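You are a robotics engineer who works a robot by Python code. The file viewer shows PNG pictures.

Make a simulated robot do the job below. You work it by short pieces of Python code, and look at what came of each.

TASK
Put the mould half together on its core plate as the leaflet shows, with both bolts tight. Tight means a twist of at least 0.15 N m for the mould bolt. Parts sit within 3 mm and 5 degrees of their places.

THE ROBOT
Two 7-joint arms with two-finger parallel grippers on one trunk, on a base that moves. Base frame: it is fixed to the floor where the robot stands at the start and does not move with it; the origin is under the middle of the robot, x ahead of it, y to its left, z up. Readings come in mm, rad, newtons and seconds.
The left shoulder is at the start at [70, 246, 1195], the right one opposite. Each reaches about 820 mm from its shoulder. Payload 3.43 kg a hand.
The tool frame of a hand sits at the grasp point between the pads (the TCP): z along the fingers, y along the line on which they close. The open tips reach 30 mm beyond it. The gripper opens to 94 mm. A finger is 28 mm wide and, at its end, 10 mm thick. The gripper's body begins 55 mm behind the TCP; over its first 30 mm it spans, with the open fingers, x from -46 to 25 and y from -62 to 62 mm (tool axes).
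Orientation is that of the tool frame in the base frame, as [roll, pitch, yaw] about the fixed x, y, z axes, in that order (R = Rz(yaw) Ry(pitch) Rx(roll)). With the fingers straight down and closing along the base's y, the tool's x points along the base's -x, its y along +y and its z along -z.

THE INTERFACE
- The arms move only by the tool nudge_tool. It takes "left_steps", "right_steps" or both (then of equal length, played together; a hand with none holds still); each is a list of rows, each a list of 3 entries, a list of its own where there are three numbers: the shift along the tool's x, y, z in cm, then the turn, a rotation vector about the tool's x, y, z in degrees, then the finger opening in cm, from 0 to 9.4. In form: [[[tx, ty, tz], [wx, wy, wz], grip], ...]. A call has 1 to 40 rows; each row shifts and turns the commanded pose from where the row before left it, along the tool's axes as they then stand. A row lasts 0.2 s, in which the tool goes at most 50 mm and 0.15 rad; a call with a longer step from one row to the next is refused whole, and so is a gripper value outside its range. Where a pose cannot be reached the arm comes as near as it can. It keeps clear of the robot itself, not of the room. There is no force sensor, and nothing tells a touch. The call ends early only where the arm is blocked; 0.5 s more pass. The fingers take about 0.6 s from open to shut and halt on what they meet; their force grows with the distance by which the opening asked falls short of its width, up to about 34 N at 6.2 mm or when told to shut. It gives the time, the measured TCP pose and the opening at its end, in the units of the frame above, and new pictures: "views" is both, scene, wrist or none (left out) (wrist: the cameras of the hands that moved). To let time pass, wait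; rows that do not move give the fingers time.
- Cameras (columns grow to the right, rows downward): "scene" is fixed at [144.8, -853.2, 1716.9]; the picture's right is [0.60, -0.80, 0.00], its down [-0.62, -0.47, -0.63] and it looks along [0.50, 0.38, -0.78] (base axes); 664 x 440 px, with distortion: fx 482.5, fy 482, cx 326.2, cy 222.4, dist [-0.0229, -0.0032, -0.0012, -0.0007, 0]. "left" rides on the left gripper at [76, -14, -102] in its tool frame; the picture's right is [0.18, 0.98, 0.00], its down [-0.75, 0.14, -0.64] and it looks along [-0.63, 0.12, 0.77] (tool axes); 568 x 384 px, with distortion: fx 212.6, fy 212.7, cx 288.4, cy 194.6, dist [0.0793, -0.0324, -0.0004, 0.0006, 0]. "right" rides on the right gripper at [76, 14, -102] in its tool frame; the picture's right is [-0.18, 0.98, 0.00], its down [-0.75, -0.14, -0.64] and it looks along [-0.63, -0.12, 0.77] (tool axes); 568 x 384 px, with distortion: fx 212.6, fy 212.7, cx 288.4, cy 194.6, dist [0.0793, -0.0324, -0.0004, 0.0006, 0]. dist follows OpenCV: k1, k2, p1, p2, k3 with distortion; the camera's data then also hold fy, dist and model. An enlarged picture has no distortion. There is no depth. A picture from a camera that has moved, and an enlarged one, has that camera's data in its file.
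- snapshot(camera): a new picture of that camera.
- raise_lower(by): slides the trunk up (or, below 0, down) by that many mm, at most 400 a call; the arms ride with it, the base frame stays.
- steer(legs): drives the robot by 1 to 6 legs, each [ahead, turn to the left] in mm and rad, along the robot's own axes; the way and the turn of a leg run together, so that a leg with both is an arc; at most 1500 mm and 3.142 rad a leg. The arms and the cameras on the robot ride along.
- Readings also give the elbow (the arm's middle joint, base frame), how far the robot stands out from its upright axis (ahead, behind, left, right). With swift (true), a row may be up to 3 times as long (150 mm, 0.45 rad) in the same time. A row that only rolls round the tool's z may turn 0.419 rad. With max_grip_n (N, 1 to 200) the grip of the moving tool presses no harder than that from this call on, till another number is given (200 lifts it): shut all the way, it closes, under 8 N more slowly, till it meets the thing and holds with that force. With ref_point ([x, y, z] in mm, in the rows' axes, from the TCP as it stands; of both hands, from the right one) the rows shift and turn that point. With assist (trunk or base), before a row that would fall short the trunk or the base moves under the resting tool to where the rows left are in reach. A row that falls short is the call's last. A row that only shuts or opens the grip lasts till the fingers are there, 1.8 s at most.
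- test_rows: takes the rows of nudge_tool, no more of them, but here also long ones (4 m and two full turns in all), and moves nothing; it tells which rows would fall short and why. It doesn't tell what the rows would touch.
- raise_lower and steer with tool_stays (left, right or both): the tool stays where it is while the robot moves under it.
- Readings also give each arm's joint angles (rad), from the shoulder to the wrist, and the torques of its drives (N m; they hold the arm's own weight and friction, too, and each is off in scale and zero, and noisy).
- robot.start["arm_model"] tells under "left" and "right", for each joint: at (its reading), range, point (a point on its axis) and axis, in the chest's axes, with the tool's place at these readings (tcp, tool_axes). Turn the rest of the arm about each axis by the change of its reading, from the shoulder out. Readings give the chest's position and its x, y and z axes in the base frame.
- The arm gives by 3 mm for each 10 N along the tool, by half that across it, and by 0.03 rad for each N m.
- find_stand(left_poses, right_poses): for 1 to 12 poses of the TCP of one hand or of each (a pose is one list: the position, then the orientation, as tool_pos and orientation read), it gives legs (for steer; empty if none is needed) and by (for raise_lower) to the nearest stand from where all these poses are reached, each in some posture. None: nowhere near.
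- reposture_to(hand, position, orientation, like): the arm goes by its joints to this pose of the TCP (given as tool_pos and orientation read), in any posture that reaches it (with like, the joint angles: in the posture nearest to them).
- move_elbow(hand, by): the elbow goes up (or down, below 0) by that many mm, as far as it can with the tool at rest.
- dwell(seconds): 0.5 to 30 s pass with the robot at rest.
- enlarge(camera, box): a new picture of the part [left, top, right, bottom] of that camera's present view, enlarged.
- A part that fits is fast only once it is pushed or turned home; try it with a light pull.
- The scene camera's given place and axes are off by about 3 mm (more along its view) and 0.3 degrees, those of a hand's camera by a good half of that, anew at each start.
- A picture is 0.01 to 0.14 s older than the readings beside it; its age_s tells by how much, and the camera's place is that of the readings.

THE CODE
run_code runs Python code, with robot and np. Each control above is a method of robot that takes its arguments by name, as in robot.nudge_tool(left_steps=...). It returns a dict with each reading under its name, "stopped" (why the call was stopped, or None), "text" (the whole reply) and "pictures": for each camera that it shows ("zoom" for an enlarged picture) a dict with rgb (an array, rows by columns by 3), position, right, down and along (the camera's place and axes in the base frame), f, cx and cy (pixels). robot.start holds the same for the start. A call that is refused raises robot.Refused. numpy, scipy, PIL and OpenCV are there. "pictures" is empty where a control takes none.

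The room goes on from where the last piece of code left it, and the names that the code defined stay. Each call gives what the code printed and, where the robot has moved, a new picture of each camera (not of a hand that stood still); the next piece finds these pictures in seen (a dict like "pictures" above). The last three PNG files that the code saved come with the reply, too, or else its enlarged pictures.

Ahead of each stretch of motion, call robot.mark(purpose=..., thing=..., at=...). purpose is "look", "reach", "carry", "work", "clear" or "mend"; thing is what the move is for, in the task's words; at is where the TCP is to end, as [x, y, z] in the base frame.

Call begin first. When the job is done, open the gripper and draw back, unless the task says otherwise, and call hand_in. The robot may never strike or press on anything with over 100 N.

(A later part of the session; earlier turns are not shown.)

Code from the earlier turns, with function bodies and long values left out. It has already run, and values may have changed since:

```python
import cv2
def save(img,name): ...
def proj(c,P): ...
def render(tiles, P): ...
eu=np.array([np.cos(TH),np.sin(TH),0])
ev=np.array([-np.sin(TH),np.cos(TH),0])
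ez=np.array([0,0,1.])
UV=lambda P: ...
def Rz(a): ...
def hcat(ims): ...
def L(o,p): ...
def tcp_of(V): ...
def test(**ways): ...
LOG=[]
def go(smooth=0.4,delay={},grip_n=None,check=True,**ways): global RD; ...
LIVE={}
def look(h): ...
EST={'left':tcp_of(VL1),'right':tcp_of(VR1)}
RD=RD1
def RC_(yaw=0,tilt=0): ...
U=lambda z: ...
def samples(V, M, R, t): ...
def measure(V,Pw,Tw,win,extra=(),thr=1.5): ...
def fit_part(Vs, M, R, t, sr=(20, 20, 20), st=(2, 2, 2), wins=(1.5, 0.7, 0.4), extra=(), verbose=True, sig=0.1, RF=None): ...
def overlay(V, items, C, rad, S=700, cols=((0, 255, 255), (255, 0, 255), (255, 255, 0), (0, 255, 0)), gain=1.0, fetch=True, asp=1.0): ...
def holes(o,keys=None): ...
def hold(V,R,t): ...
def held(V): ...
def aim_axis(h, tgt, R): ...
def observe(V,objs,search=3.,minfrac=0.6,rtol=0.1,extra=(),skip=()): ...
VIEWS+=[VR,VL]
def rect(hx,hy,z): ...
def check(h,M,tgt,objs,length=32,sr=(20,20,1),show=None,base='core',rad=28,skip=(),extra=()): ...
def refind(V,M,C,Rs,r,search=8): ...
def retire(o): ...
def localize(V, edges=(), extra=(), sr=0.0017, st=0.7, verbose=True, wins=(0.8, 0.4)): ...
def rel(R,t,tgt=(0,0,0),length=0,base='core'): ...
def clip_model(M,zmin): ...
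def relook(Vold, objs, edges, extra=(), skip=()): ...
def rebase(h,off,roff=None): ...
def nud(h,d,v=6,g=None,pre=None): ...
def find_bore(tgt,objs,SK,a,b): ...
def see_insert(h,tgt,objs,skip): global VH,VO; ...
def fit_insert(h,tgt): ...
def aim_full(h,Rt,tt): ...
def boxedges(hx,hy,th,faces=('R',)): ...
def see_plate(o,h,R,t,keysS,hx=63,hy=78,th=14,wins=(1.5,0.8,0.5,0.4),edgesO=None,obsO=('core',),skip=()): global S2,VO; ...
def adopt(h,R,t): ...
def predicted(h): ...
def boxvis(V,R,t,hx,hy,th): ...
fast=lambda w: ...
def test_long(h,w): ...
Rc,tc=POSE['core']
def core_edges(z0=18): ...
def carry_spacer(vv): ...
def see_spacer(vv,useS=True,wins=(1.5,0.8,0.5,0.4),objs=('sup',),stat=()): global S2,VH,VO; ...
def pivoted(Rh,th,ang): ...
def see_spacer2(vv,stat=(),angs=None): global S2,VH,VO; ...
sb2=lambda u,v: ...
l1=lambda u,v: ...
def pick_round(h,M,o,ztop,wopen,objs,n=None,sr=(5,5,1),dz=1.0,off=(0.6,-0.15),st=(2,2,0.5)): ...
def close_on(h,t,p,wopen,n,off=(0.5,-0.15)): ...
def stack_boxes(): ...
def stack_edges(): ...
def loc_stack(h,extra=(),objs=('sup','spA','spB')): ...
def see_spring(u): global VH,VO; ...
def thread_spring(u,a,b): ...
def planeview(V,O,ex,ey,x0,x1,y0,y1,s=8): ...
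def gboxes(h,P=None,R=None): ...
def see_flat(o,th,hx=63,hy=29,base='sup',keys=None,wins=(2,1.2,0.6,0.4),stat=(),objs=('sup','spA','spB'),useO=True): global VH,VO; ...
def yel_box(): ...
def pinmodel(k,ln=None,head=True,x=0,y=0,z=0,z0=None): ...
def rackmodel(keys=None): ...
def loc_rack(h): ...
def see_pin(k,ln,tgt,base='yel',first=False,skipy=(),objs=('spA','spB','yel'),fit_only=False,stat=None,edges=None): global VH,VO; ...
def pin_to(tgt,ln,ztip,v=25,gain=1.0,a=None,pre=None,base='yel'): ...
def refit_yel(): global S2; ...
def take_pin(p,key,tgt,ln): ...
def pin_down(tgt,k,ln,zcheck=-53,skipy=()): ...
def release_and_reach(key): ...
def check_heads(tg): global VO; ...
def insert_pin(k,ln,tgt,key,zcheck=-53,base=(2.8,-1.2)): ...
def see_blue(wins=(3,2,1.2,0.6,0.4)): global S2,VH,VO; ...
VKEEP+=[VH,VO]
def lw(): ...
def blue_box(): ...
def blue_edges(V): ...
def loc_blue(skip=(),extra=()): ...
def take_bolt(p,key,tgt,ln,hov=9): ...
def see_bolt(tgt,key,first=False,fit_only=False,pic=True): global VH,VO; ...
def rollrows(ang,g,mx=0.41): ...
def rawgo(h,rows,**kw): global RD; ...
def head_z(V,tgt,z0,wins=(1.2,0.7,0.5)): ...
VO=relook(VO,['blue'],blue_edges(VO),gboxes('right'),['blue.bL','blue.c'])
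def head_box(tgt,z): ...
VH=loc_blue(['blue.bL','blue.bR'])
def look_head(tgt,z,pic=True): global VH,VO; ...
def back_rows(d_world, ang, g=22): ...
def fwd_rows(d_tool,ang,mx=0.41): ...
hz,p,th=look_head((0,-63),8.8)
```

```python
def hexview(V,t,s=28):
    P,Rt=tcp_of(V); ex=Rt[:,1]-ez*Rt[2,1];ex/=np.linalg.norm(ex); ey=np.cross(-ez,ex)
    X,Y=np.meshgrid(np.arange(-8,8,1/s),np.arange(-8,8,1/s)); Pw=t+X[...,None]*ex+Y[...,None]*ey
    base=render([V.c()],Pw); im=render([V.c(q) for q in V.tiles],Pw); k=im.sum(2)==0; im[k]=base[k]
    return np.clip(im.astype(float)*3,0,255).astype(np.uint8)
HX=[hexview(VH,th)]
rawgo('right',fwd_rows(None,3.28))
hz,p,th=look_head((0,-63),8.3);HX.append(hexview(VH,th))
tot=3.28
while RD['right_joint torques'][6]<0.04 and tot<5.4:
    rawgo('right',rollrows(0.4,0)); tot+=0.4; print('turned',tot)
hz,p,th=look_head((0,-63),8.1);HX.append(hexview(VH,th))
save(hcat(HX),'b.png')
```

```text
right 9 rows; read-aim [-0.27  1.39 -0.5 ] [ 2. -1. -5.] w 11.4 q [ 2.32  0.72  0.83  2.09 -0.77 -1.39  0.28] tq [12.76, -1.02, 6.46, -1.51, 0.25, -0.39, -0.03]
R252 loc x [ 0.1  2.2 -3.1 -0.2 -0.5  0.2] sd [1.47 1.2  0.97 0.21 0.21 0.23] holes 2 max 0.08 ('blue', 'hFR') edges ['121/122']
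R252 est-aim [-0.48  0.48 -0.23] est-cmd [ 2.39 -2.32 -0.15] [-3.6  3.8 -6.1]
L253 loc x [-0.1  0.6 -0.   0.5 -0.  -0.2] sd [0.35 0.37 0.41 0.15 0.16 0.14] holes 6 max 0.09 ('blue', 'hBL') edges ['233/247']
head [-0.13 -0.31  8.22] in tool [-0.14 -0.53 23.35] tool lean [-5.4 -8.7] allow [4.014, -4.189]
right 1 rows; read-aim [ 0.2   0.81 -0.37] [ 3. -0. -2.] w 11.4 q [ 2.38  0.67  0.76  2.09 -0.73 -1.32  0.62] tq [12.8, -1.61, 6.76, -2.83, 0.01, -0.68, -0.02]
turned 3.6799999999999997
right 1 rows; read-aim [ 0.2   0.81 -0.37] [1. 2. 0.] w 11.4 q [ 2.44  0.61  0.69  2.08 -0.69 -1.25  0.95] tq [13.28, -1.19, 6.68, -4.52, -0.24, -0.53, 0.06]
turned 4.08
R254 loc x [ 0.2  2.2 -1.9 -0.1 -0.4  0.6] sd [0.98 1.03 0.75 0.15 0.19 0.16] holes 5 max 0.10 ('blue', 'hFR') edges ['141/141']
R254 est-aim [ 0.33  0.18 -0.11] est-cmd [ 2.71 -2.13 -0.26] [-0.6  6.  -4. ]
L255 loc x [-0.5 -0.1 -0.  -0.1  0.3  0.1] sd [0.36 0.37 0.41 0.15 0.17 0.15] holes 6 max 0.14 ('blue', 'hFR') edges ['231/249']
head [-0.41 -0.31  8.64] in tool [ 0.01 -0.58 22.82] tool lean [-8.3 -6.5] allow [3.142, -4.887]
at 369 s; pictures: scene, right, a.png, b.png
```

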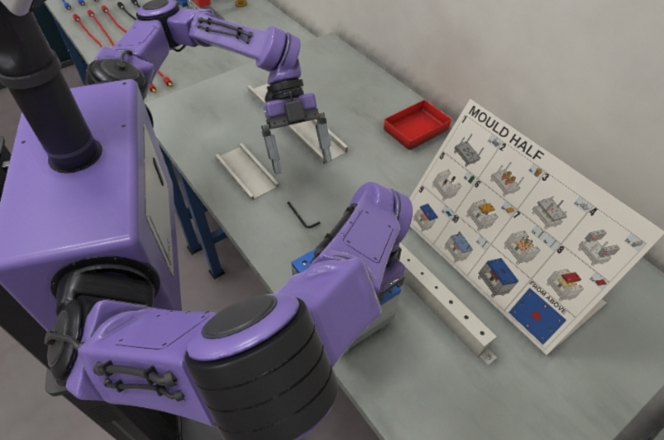

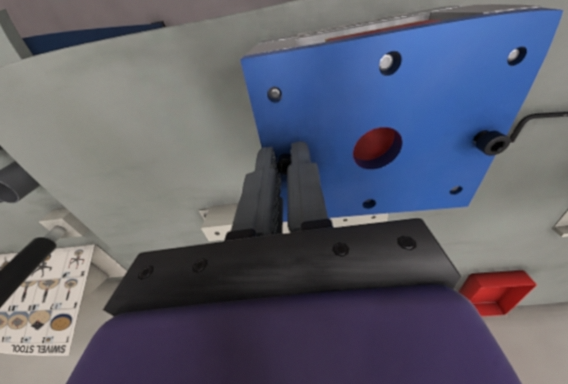

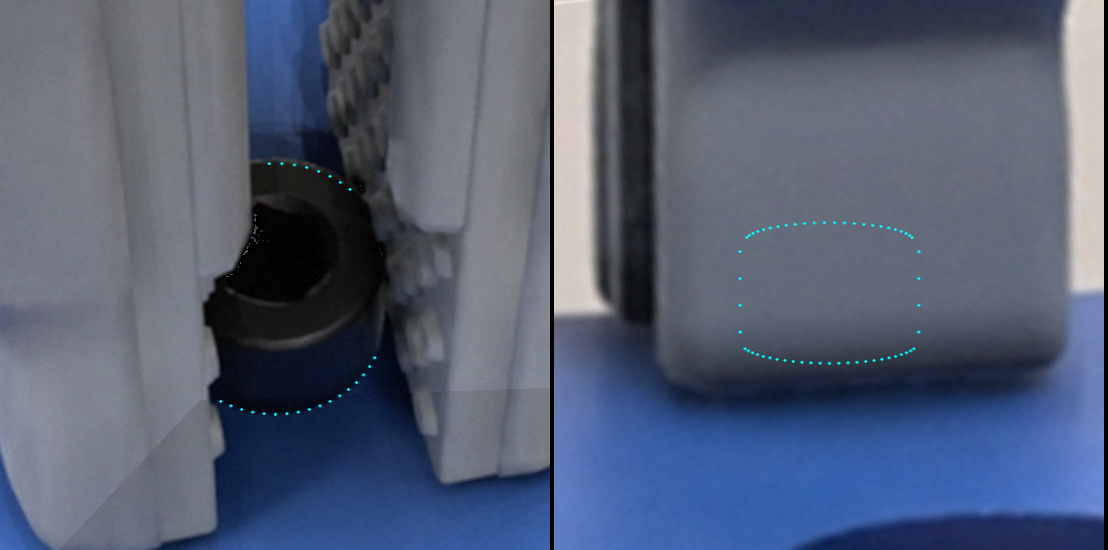

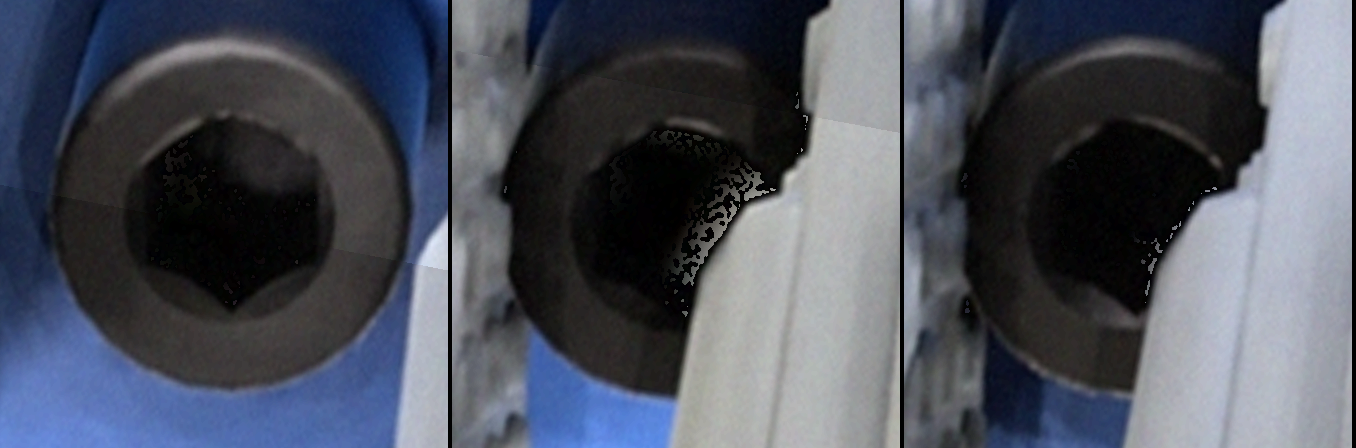

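```python
s=robot.snapshot(camera='right');print(list(s.keys()));print(s['text'][:600])
fr=[r['right_joint torques'][6] for r in LOG[-75:-1]];print('free q7 torque mean %.3f sd %.3f'%(np.mean(fr),np.std(fr)))
rawgo('right',rollrows(0.3,0,0.15)); tot+=0.3
hz,p,th2=look_head((0,-63),8.1);HX.append(hexview(VH,L('core',(-0.3,-63.3,93.1))))
save(hcat([HX[0]]+HX[-2:]),'b.png')
```

```text
['stopped', 'text', 'taken', 'pictures']
taken
free q7 torque mean -0.075 sd 0.033
right 2 rows; read-aim [-1.63  0.62 -1.06] [ 2. -3.  1.] w 11.9 q [ 2.5   0.55  0.62  2.09 -0.64 -1.17  1.19] tq [13.85, -1.06, 5.64, -4.32, -0.24, -0.43, 0.1]
R256 loc x [-0.7  3.5 -3.5  0.6 -0.2  0.8] sd [1.07 0.84 0.73 0.14 0.16 0.14] holes 4 max 0.08 ('blue', 'hFR') edges ['120/120']
R256 est-aim [-0.48  0.34  0.01] est-cmd [ 2.23 -1.79 -0.24] [1.5 2.1 1.1]
L257 loc x [-0.3 -0.1  0.1 -0.2  0.3 -0.1] sd [0.34 0.37 0.41 0.15 0.16 0.14] holes 6 max 0.18 ('blue', 'hFR') edges ['236/251']
head [-0.56 -0.15  8.84] in tool [-0.51 -0.55 22.63] tool lean [-5.3 -3.4] allow [2.793, -5.236]
at 370 s; pictures: scene, right, a.png, b.png
```

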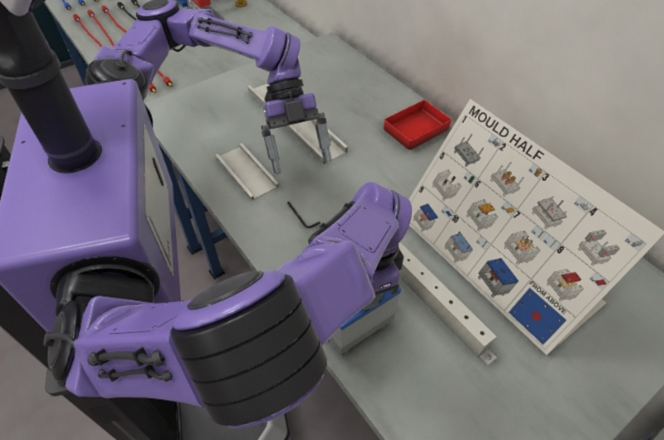

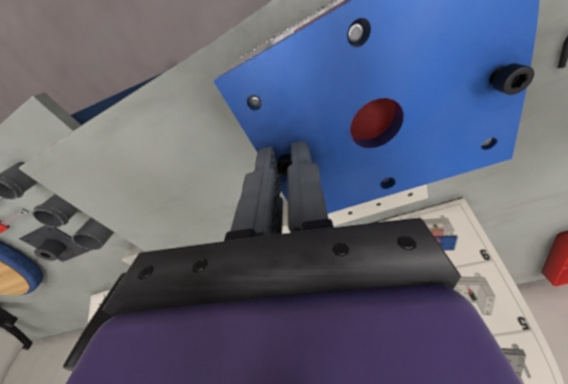

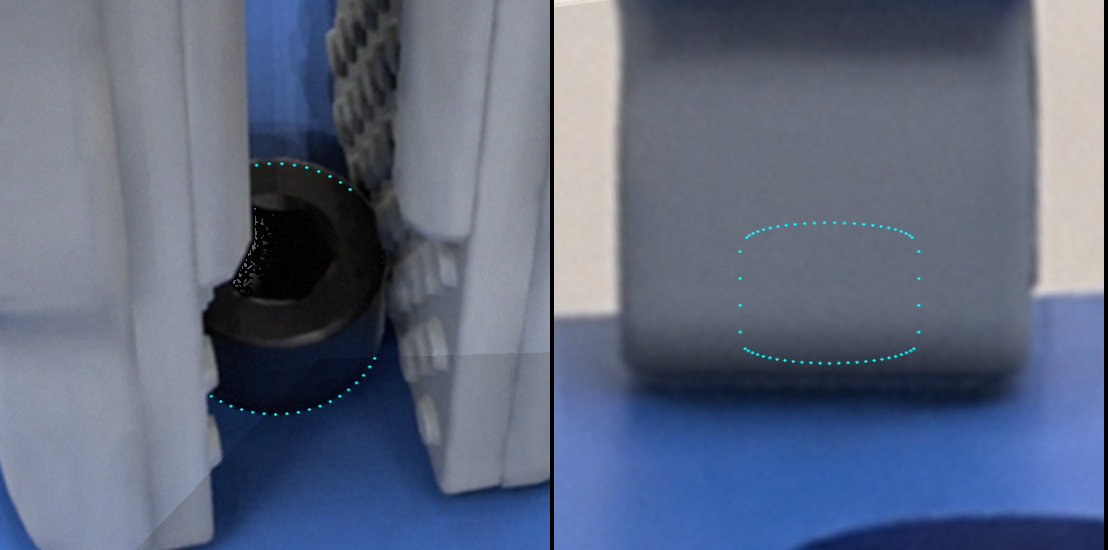

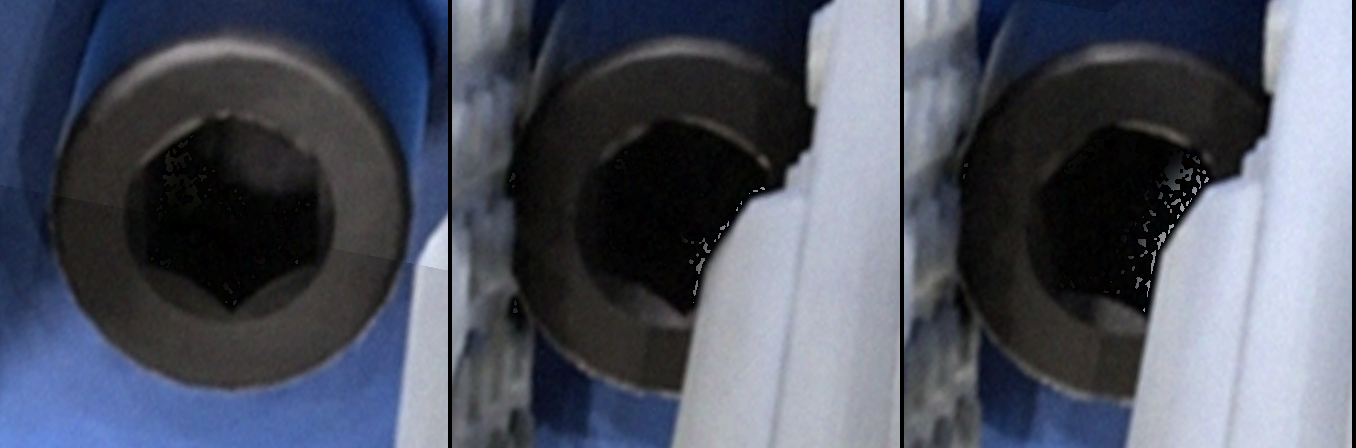

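```python
T=[]
for i in range(4):
    r=robot.dwell(seconds=0.5);T.append(r['right_joint torques']);print(r['clock'],r['right_joint torques'],r['right_width'],r['right_joint angles'][6])
RD=r
for V in LIVE.values(): V.live=False
LIVE.clear()
print([r['right_joint torques'][6] for r in LOG[-22:]])
print([round(r['right_joint angles'][6],2) for r in LOG[-22:]])
```

```text
370.5 [13.78, -1.18, 5.69, -4.58, -0.2, -0.51, 0.04] 11.7 1.187
371.0 [13.84, -1.02, 5.83, -4.23, -0.35, -0.47, -0.01] 11.7 1.187
371.5 [13.65, -0.75, 5.76, -4.44, -0.3, -0.53, -0.02] 11.7 1.189
372.0 [13.6, -0.57, 5.76, -4.35, -0.34, -0.46, -0.01] 11.7 1.189
[-0.11, -0.03, -0.04, -0.06, -0.07, -0.06, -0.09, -0.09, -0.04, -0.07, -0.15, -0.04, -0.07, -0.1, -0.05, -0.06, -0.1, -0.1, -0.03, -0.02, 0.06, 0.1]
[0.97, 0.97, 2.4, 2.39, 0.45, 0.45, 0.93, 0.93, 0.94, 0.94, 0.94, 2.47, -2.74, 2.47, 2.5, 2.52, 2.54, -2.73, 0.28, 0.62, 0.95, 1.19]
at 372 s; pictures: scene
```

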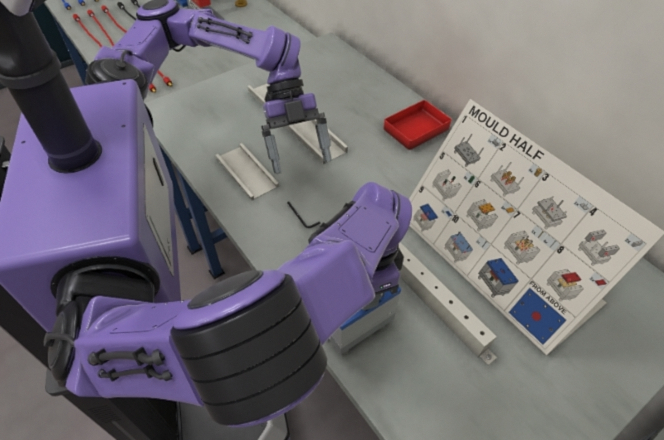

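```python
print([r['clock'] for r in LOG[-5:]])
def tighten(ang,tail=6,ts=0.006):
    c0=RD['clock']
    r=rawgo('right',rollrows(ang,0,0.2)+[[[0,0,0],[0,0,round(float(np.degrees(ts)),4)],0]]*tail)
    print('took',round(r['clock']-c0,2),'twist',round(r['right_joint torques'][6]+0.06,2))
tighten(0.55)
hz,p,th2=look_head((0,-63),8.1);HX.append(hexview(VH,L('core',(-0.3,-63.3,93.1))))
save(hcat(HX[-3:]),'b.png')
```

```text
[365.1, 367.8, 368.5, 369.2, 370.0]
right 9 rows; read-aim [-0.74  0.38 -0.87] [-3.  2. -5.] w 11.5 q [ 2.58  0.43  0.52  2.08 -0.53 -1.06  1.64] tq [13.9, -0.58, 5.71, -5.15, -0.28, -0.03, -0.08]
took 2.5 twist -0.02
R258 loc x [-0.3  2.  -1.8  1.2 -0.4  1.1] sd [1.29 1.31 0.69 0.23 0.19 0.12] holes 4 max 0.09 ('blue', 'hBR') edges ['76/76']
R258 est-aim [0.8  0.1  0.25] est-cmd [ 3.03 -1.69  0.01] [-0.9  5.1 -0.5]
L259 loc x [ 0.   0.1  0.1 -0.2 -0.4  0. ] sd [0.34 0.36 0.39 0.15 0.15 0.14] holes 6 max 0.18 ('blue', 'hFR') edges ['229/246']
head [-0.38  0.04  8.93] in tool [-0.46 -0.6  22.8 ] tool lean [-7.4 -6.5] allow [2.269, -5.76]
at 375 s; pictures: scene, right, a.png, b.png
```

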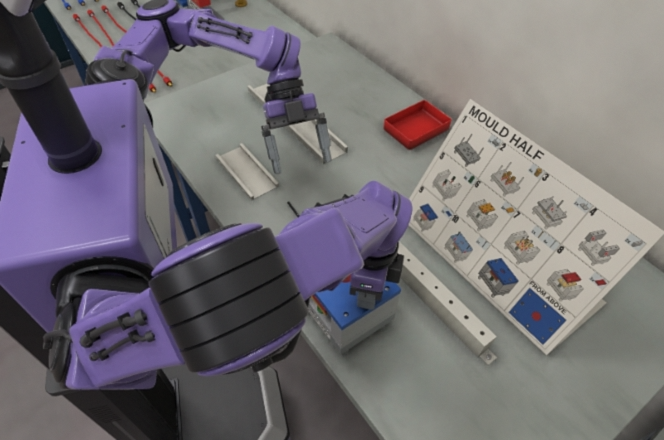

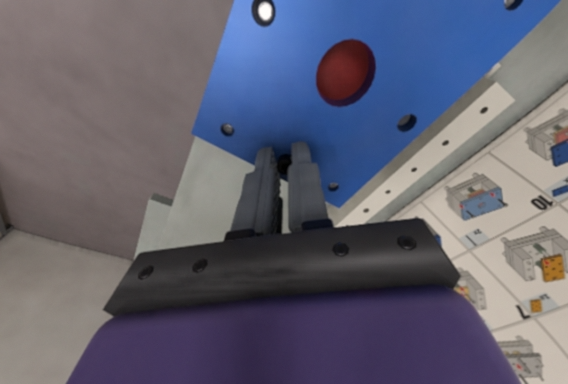

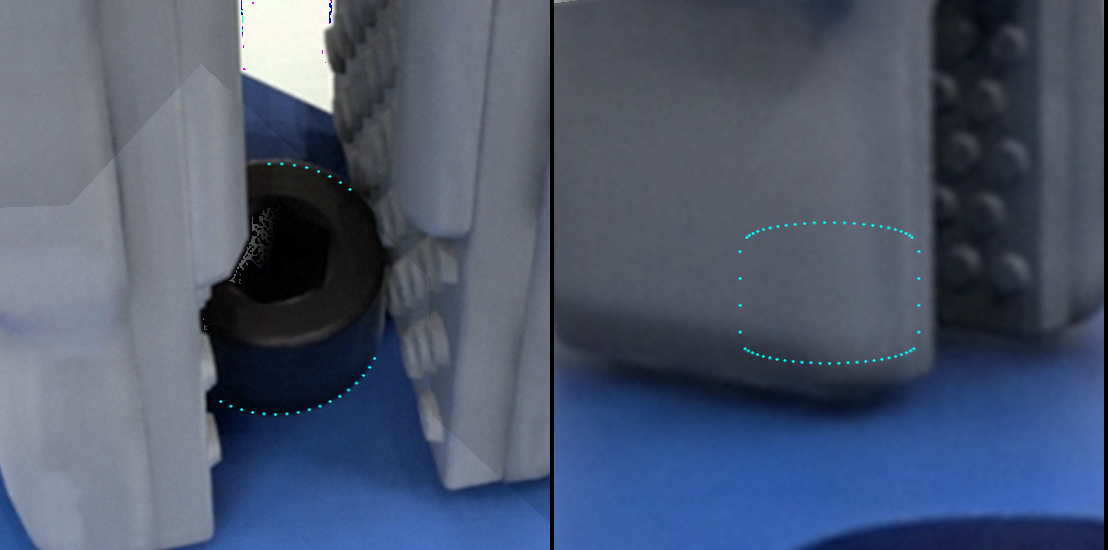

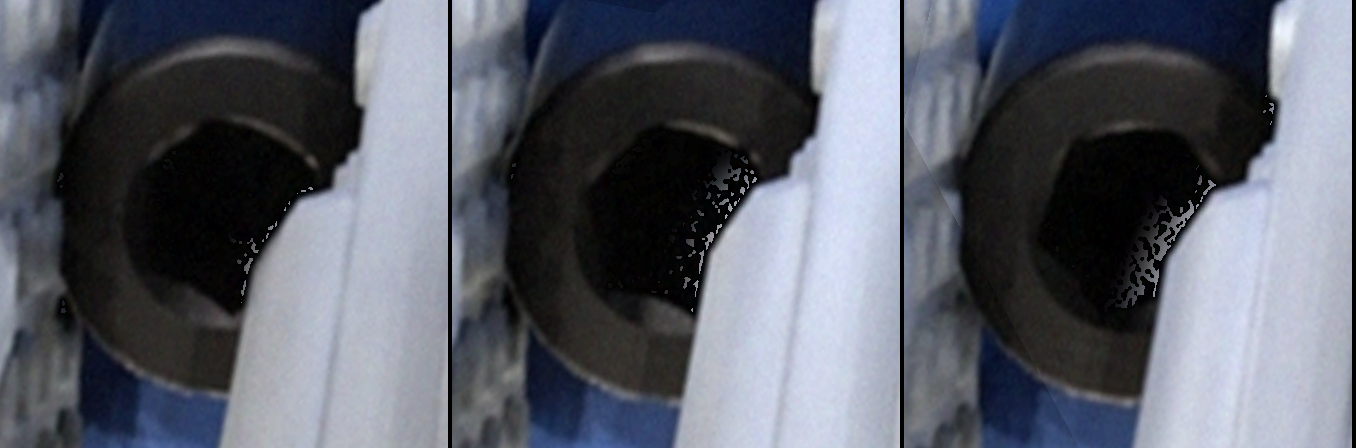

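```python
VHS=[VH]
for i in range(3):
    r=rawgo('right',rollrows(0.2,0)); print(r['clock'],'twist',round(r['right_joint torques'][6]+0.06,2))
hz,p,th2=look_head((0,-63),8.1);HX.append(hexview(VH,L('core',(-0.3,-63.3,93.1))));VHS.append(VH)
def enh(im): 
    g=im.astype(float).mean(2); g=cv2.GaussianBlur(g,(0,0),2); return np.repeat(np.clip(255*(g/70)**0.8,0,255)[...,None],3,2).astype(np.uint8)
save(hcat([enh(h) for h in (HX[0],HX[1],HX[2])]),'a.png');save(hcat([enh(h) for h in HX[3:]]),'b.png')
```

```text
right 1 rows; read-aim [-2.54  0.18 -0.02] [ 2. -3.  0.] w 11.7 q [ 2.62  0.38  0.48  2.09 -0.48 -1.01  1.78] tq [12.88, 0.17, 4.98, -5.46, -0.13, -0.42, -0.06]
375.2 twist 0.0
right 1 rows; read-aim [-0.54 -1.12  0.28] [ 7. -2. -1.] w 11.7 q [ 2.64  0.35  0.45  2.08 -0.44 -0.98  1.93] tq [13.87, -0.11, 4.22, -5.54, -0.23, -0.24, 0.06]
375.9 twist 0.12
right 1 rows; read-aim [-0.84  0.18 -0.32] [-3. -3. -4.] w 11.9 q [ 2.67  0.29  0.43  2.09 -0.38 -0.95  2.08] tq [13.13, 0.78, 3.76, -4.7, -0.14, -0.17, 0.04]
376.7 twist 0.1
R260 loc x [-0.8  2.6 -3.3  0.6 -0.3  0.4] sd [1.32 1.27 0.95 0.23 0.19 0.11] holes 3 max 0.10 ('blue', 'hFR') edges ['70/70']
R260 est-aim [ 0.29 -0.85  0.3 ] est-cmd [ 3.33 -2.54  0.3 ] [-3.9  2.9  1. ]
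L261 loc x [ 0.1  0.3 -0.1  0.4  0.2 -0.5] sd [0.36 0.37 0.4  0.15 0.16 0.14] holes 6 max 0.11 ('blue', 'hFR') edges ['230/247']
head [-0.21 -0.22  8.21] in tool [-0.15 -0.61 23.81] tool lean [-4.4 -8.7] allow [1.745, -6.283]
at 377 s; pictures: scene, right, a.png, b.png
```

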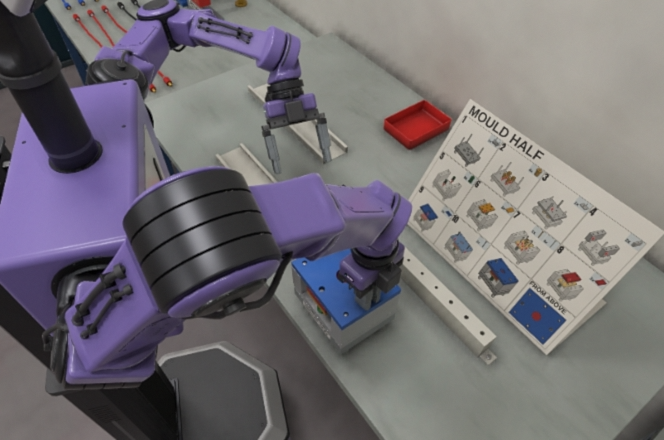

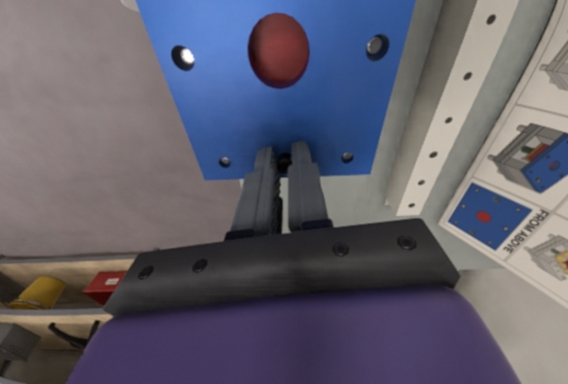

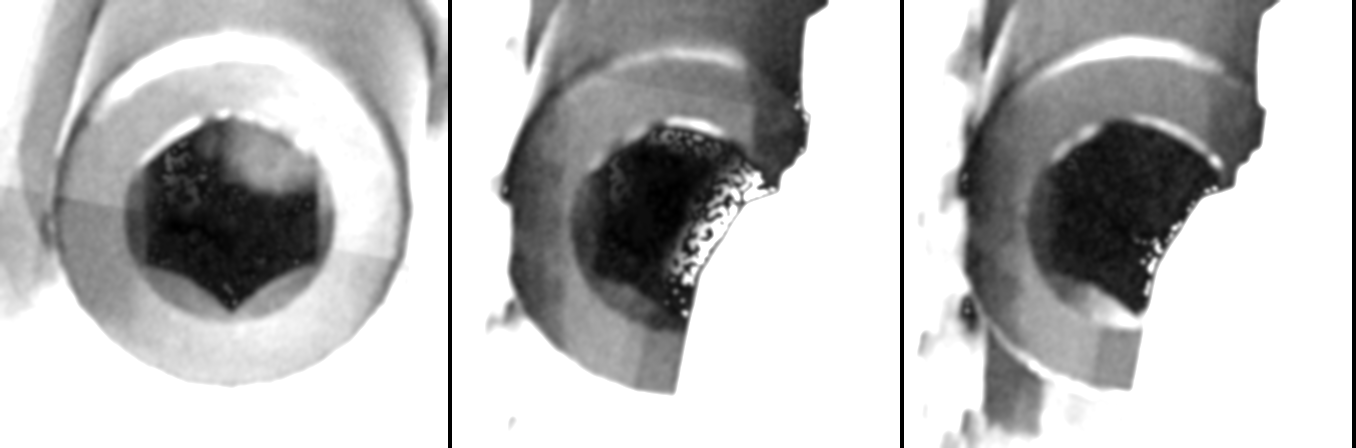

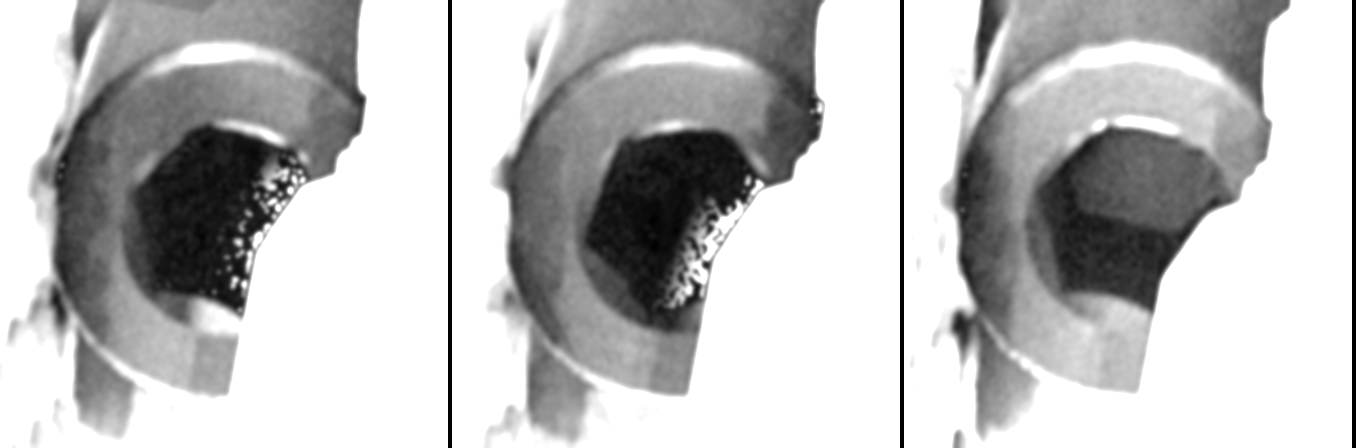

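```python
def unproj(V,uv,z):
    from scipy.optimize import least_squares
    f=lambda x:proj(V.c(),np.array([x[0],x[1],z]))[0]-np.array(uv,float)
    return np.r_[least_squares(f,[600,-400]).x,z]
S2=look('scene')
K0=unproj(S2,(304,216),863.6);print(K0,UV(K0))
overlay(S2,[],K0,70,900)
save(planeview(S2,K0,-ev,-eu,-70,70,-70,70,7),'a.png')
print([(V.name,V.cam,UV(V.t).round(0),round(V.t[2]),len(V.tiles)) for V in VKEEP+VIEWS])
```

```text
[ 689.84 -382.23  863.6 ] [ 772.3 -159.8  863.6]
[('L103', 'left', array([ 681., -368., 1073.]), 1073, 22), ('R104', 'right', array([ 624., -708., 1064.]), 1064, 4), ('L111', 'left', array([ 606., -391., 1089.]), 1089, 13), ('L119', 'left', array([ 619., -425., 1096.]), 1096, 18), ('R120', 'right', array([ 624., -708., 1064.]), 1064, 10), ('L175', 'left', array([ 764., -101., 1138.]), 1138, 3), ('L187', 'left', array([ 654., -425., 1124.]), 1124, 17), ('R188', 'right', array([ 626., -707., 1062.]), 1062, 4), ('L207', 'left', array([ 618., -377., 1122.]), 1122, 13), ('R208', 'right', array([ 626., -708., 1063.]), 1063, 5), ('S0', 'scene', array([ 395., -769., 1715.]), 1715, 24), ('L0', 'left', array([ 410.,   63., 1310.]), 1310, 16), ('R0', 'right', array([ 372., -329., 1247.]), 1247, 10), ('L1', 'left', array([ 711., -378., 1310.]), 1310, 35), ('R1', 'right', array([ 435., -659., 1248.]), 1248, 15), ('R2', 'right', array([ 622., -583., 1059.]), 1059, 6), ('L3', 'left', array([ 993.,  -44., 1061.]), 1061, 13), ('R5', 'right', array([ 619., -584., 1016.]), 1016, 4), ('L6', 'left', array([ 992.,  -43., 1018.]), 1018, 10), ('R9', 'right', array([ 639., -413., 1080.]), 1080, 19), ('L10', 'left', array([ 657., -167., 1126.]), 1126, 20), ('L54', 'left', array([ 885.,  124., 1030.]), 1030, 9)]
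at 377 s; pictures: a.png
```

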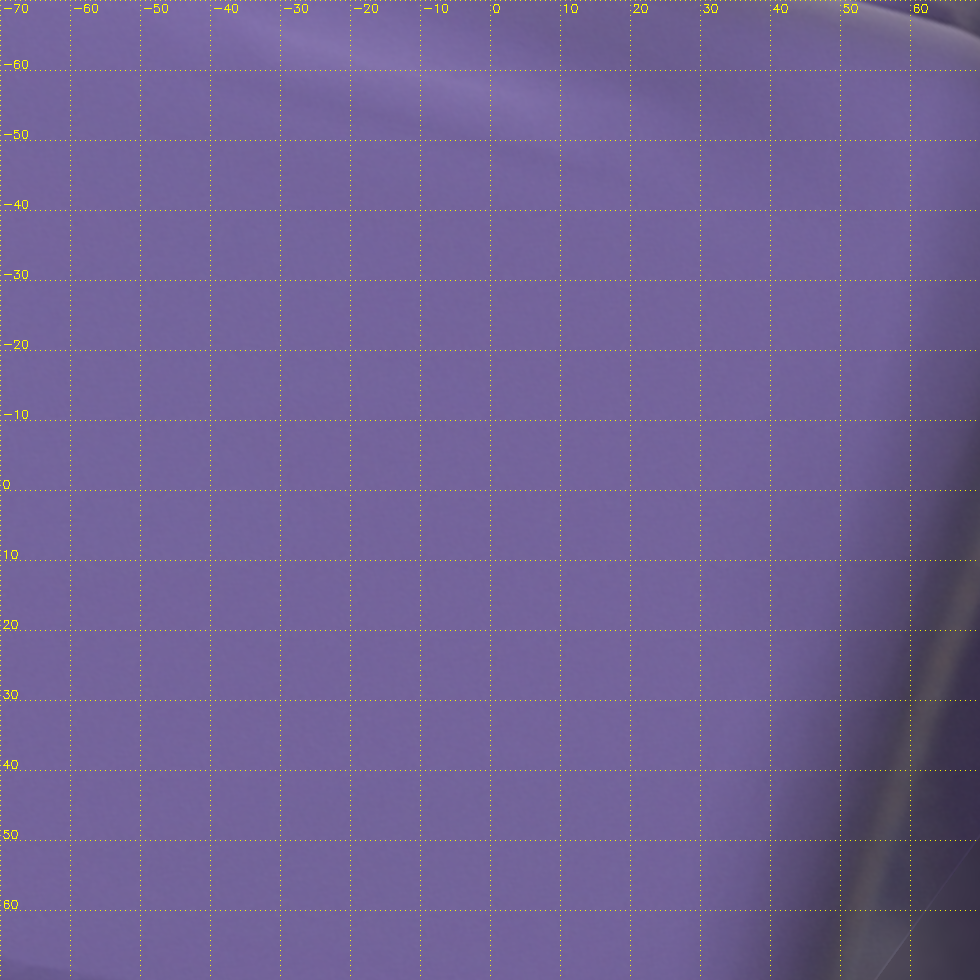

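```python
D={V.name:V for V in VKEEP+VIEWS}
save(hcat([planeview(D[n],K0,-ev,-eu,-70,70,-55,55,5) for n in('S0','L1')]),'a.png')
save(hcat([planeview(D[n],K0,-ev,-eu,-70,70,-55,55,5) for n in('L10','R9')]),'b.png')
```

```text
at 377 s; pictures: a.png, b.png
```

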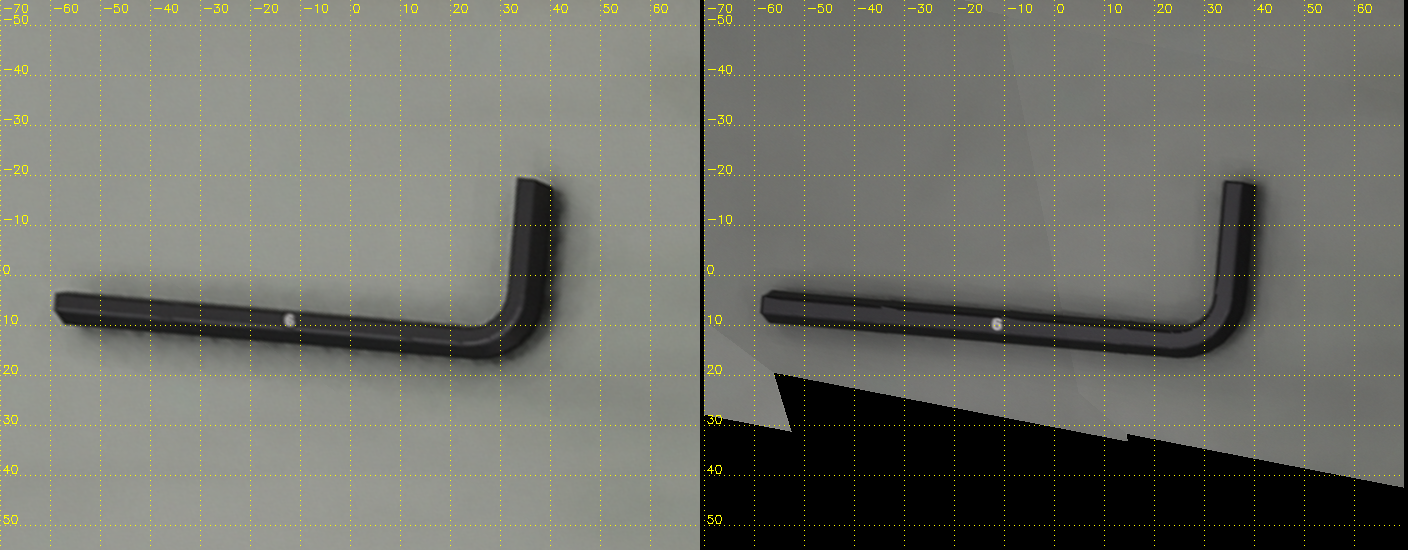

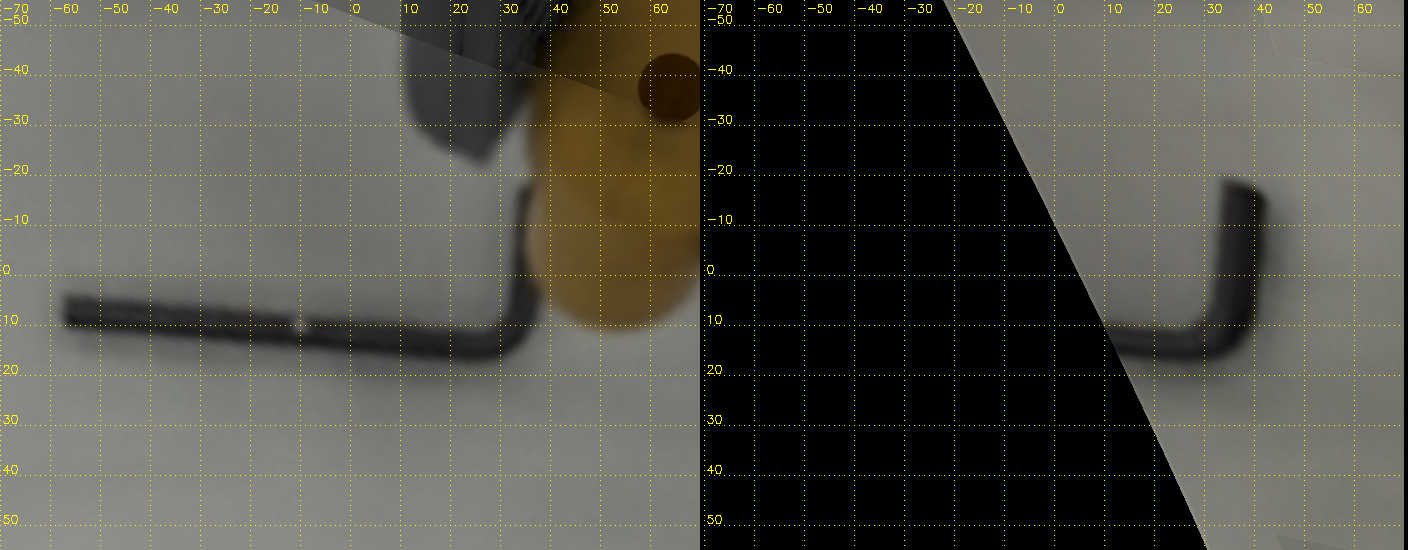

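```python
c0=RD['clock']
r=rawgo('right',rollrows(0.82,0,0.415)); print(r['clock']-c0,'twist',round(r['right_joint torques'][6]+0.06,2))
hz,p,th2=look_head((0,-63),8.1);HX.append(hexview(VH,L('core',(-0.3,-63.3,93.1))));VHS.append(VH)
save(hcat([enh(h) for h in HX[-2:]]),'b.png')
```

```text
right 2 rows; read-aim [-1.04  1.23 -0.22] [-3.  1. -6.] w 11.5 q [ 2.74  0.09  0.32  2.09 -0.1  -0.85  2.63] tq [12.01, 1.29, 2.44, -5.16, 0.18, -0.32, 0.01]
1.0 twist 0.07
R263 loc x [ 0.6  3.8 -3.8  0.9 -0.4  0.3] sd [1.26 1.16 0.72 0.19 0.2  0.15] holes 4 max 0.18 ('blue', 'gB') edges ['83/86']
R263 est-aim [ 0.05 -0.36  0.22] est-cmd [ 3.37 -2.91  0.52] [-5.6  2.4  0.6]
L264 loc x [-0.1  0.2 -0.2  0.  -0.4  0.1] sd [0.34 0.36 0.39 0.14 0.15 0.14] holes 6 max 0.13 ('blue', 'hFR') edges ['232/246']
head [-0.14 -0.02  8.36] in tool [-0.19 -0.75 23.88] tool lean [ -3.4 -10.1] allow [0.873, -6.283]
at 378 s; pictures: scene, right, a.png, b.png
```

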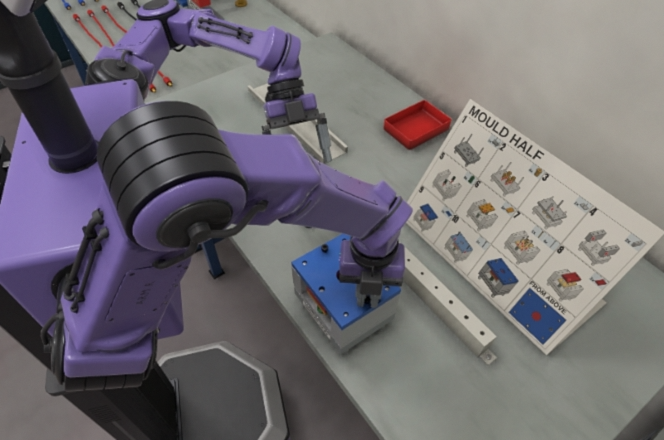

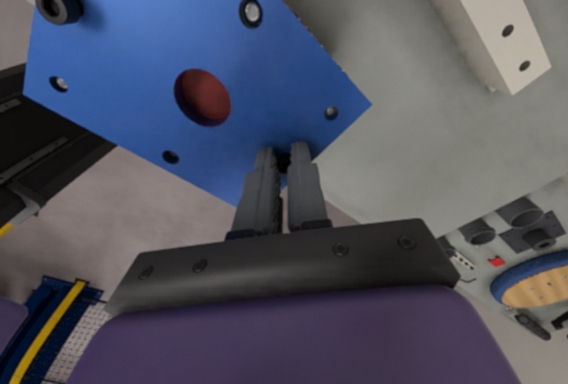

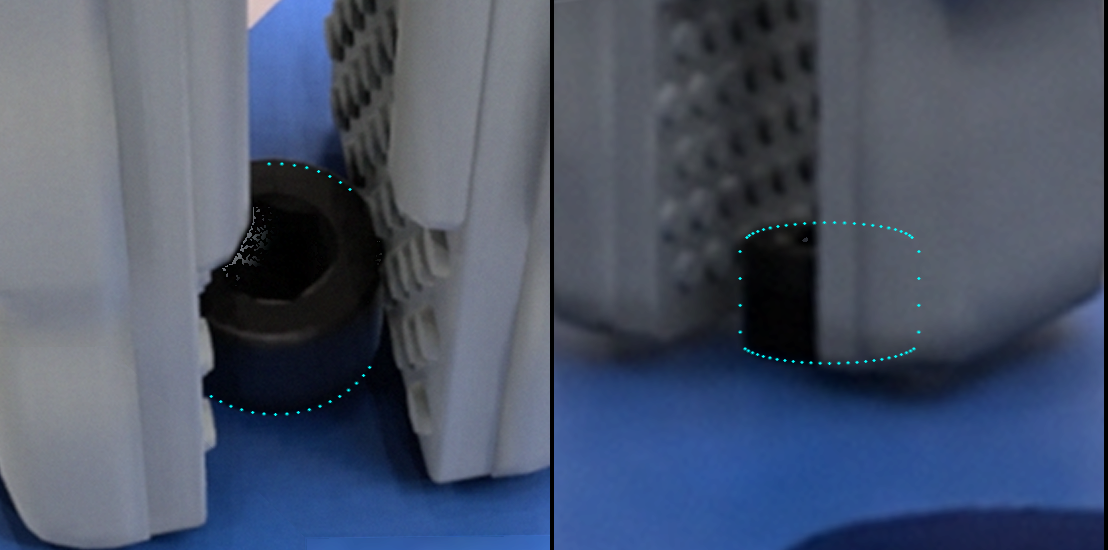

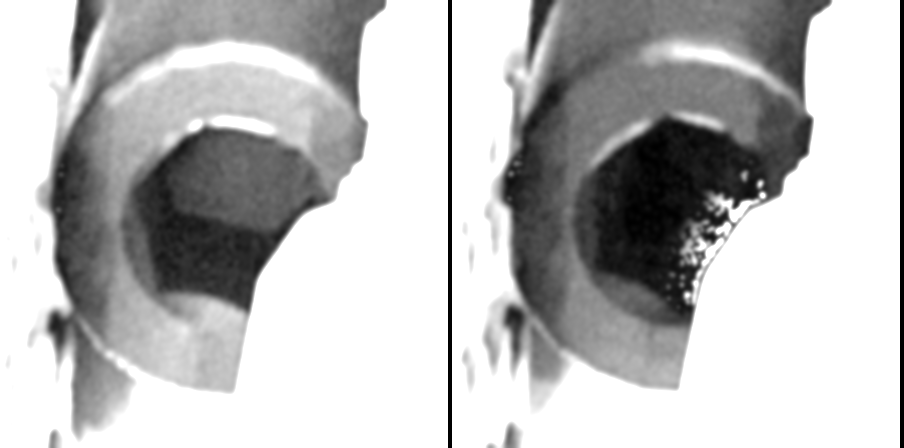

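```python
P0,R0=EST['right']
robot.mark(purpose='clear',thing='mould bolt',at=list(map(float,P0+U(25))))
go(right=[(P0,R0,22,20,0.3)],smooth=0.2)
rebase('right',(2.7,-2.2,0.2),(-2.5,3.5,2)); P0,R0=EST['right']
yaw0=np.degrees(np.arctan2(*(Rc.T@-R0[:,0])[[1,0]]));print('yaw now',yaw0)
Rg=RC_(0); Pg=L('core',(0.1,63.1,85+14.3))-Rg@np.array([0.1,-0.6,22.8])
robot.mark(purpose='reach',thing='mould bolt',at=list(map(float,Pg)))
w=[(P0+U(14),RC_(yaw0+14),22,70),(L('core',(0,-20,P0[2]-tc[2]+32)),RC_(yaw0*0.62),24,150),(Pg+U(24),RC_(-15),24,150),(Pg+U(8),Rg,24,60),(Pg,Rg,24,40)]
test(right=w);go(right=w)
hz,p,th=look_head((0,63),14.3)
print(robot.test_rows(right_steps=rollrows(-4.6,22)+rollrows(6.56,0))['text'])
z,it=head_z(VO,(0,-63),8.2);print('head R',z)
```

```text
right 3 rows; read-aim [-0.68  2.3   0.46] [-1.  2. -7.] w 22.5 q [ 2.74  0.09  0.32  2.08 -0.1  -0.85  2.63] trunk 62.0
yaw now -129.23446056071347
24 rows: every row is in reach
right 24 rows; read-aim [ 0.03 -0.88 -0.  ] [ 1. -5. -6.] w 23.3 q [ 2.4   0.31  0.9   2.06 -0.61 -1.17  1.24] trunk 62.0
R265 loc x [ 0.7  1.6 -1.7  0.2  0.2  1.3] sd [0.9  0.86 0.66 0.15 0.13 0.17] holes 5 max 0.15 ('blue', 'hBL') edges ['165/165']
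R265 est-aim [ 0.04 -0.4   1.03] est-cmd [ 2.52 -2.51  0.79] [-1.6  0.1 -2.4]
L266 loc x [-0.2 -0.3  0.1 -0.4  0.1  0.2] sd [0.36 0.37 0.41 0.15 0.16 0.15] holes 5 max 0.08 ('blue', 'gF') edges ['217/232']
head [-0.91  0.01 15.51] in tool [ 1.34 -0.37 22.62] tool lean [2.9 1.9] allow [2.618, -5.411]
every row is in reach
head R [-0.14 -0.07  8.32]
at 384 s; pictures: scene, right, a.png
```

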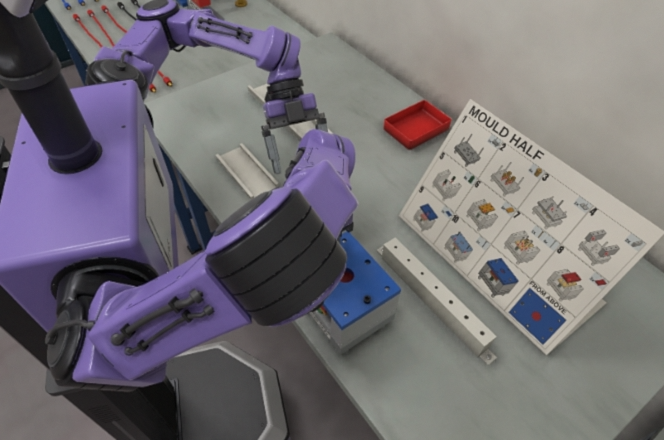

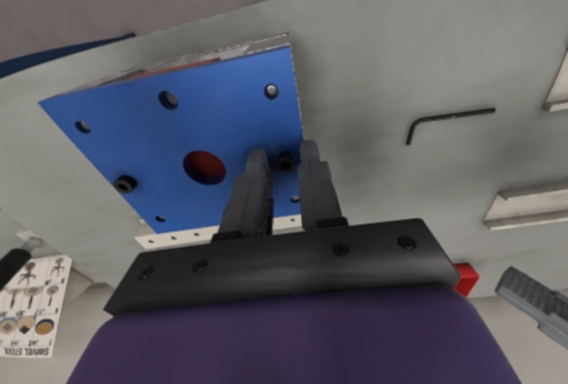

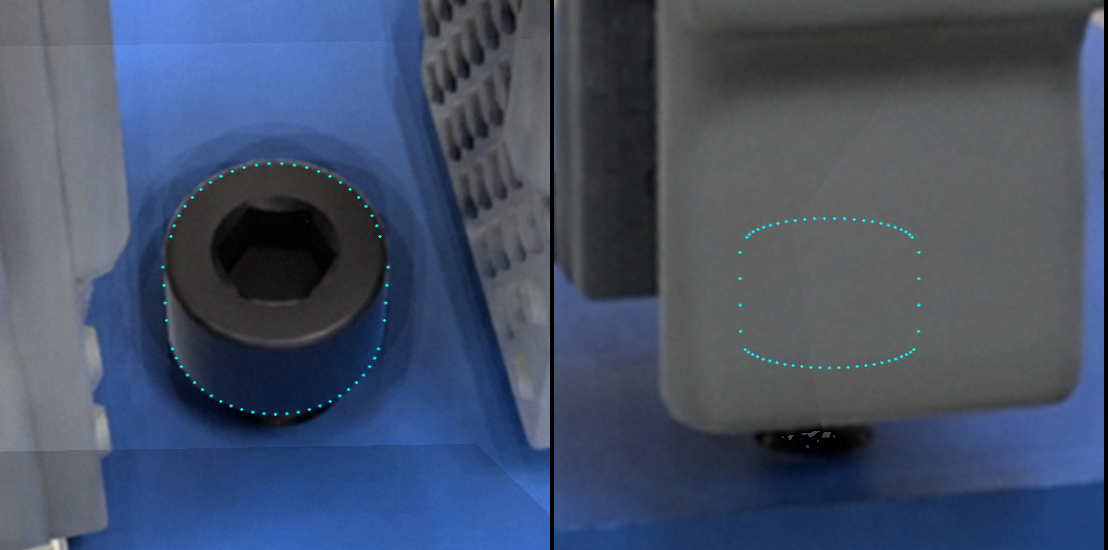

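```python
robot.mark(purpose='work',thing='mould bolt',at=list(map(float,EST['right'][0])))
P,Rt=EST['right']
rawgo('right',[[[0.03,0.01,0.0],[0,0,-8],2.2]]+rollrows(-4.4+np.radians(8),22)+fwd_rows(None,6.56))
hz,p,th=look_head((0,63),13.0)
```

```text
right 29 rows; read-aim [ 0.04  0.33 -2.23] [-1.  7. -6.] w 11.4 q [ 2.76 -0.09  0.6   2.05  0.02 -0.85  2.79] tq [13.63, 5.96, 1.12, -7.83, -0.36, 0.21, -0.02]
R267 loc x [-0.4  2.4 -2.2  0.6 -0.2  0.2] sd [1.51 1.15 0.83 0.22 0.21 0.21] holes 2 max 0.06 ('blue', 'hBL') edges ['106/129']
R267 est-aim [ 0.65 -0.63 -1.99] est-cmd [ 3.17 -3.14 -1.2 ] [-3.   5.5 -5.8]
L268 loc x [-0.1 -0.1  0.1 -0.1  0.3  0.1] sd [0.36 0.37 0.41 0.15 0.16 0.15] holes 5 max 0.06 ('blue', 'hFL') edges ['211/234']
head [-0.12 -0.13 12.67] in tool [-0.66 -0.71 23.47] tool lean [-1.7 -1.1] allow [0.524, -6.283]
at 391 s; pictures: scene, right, a.png
```

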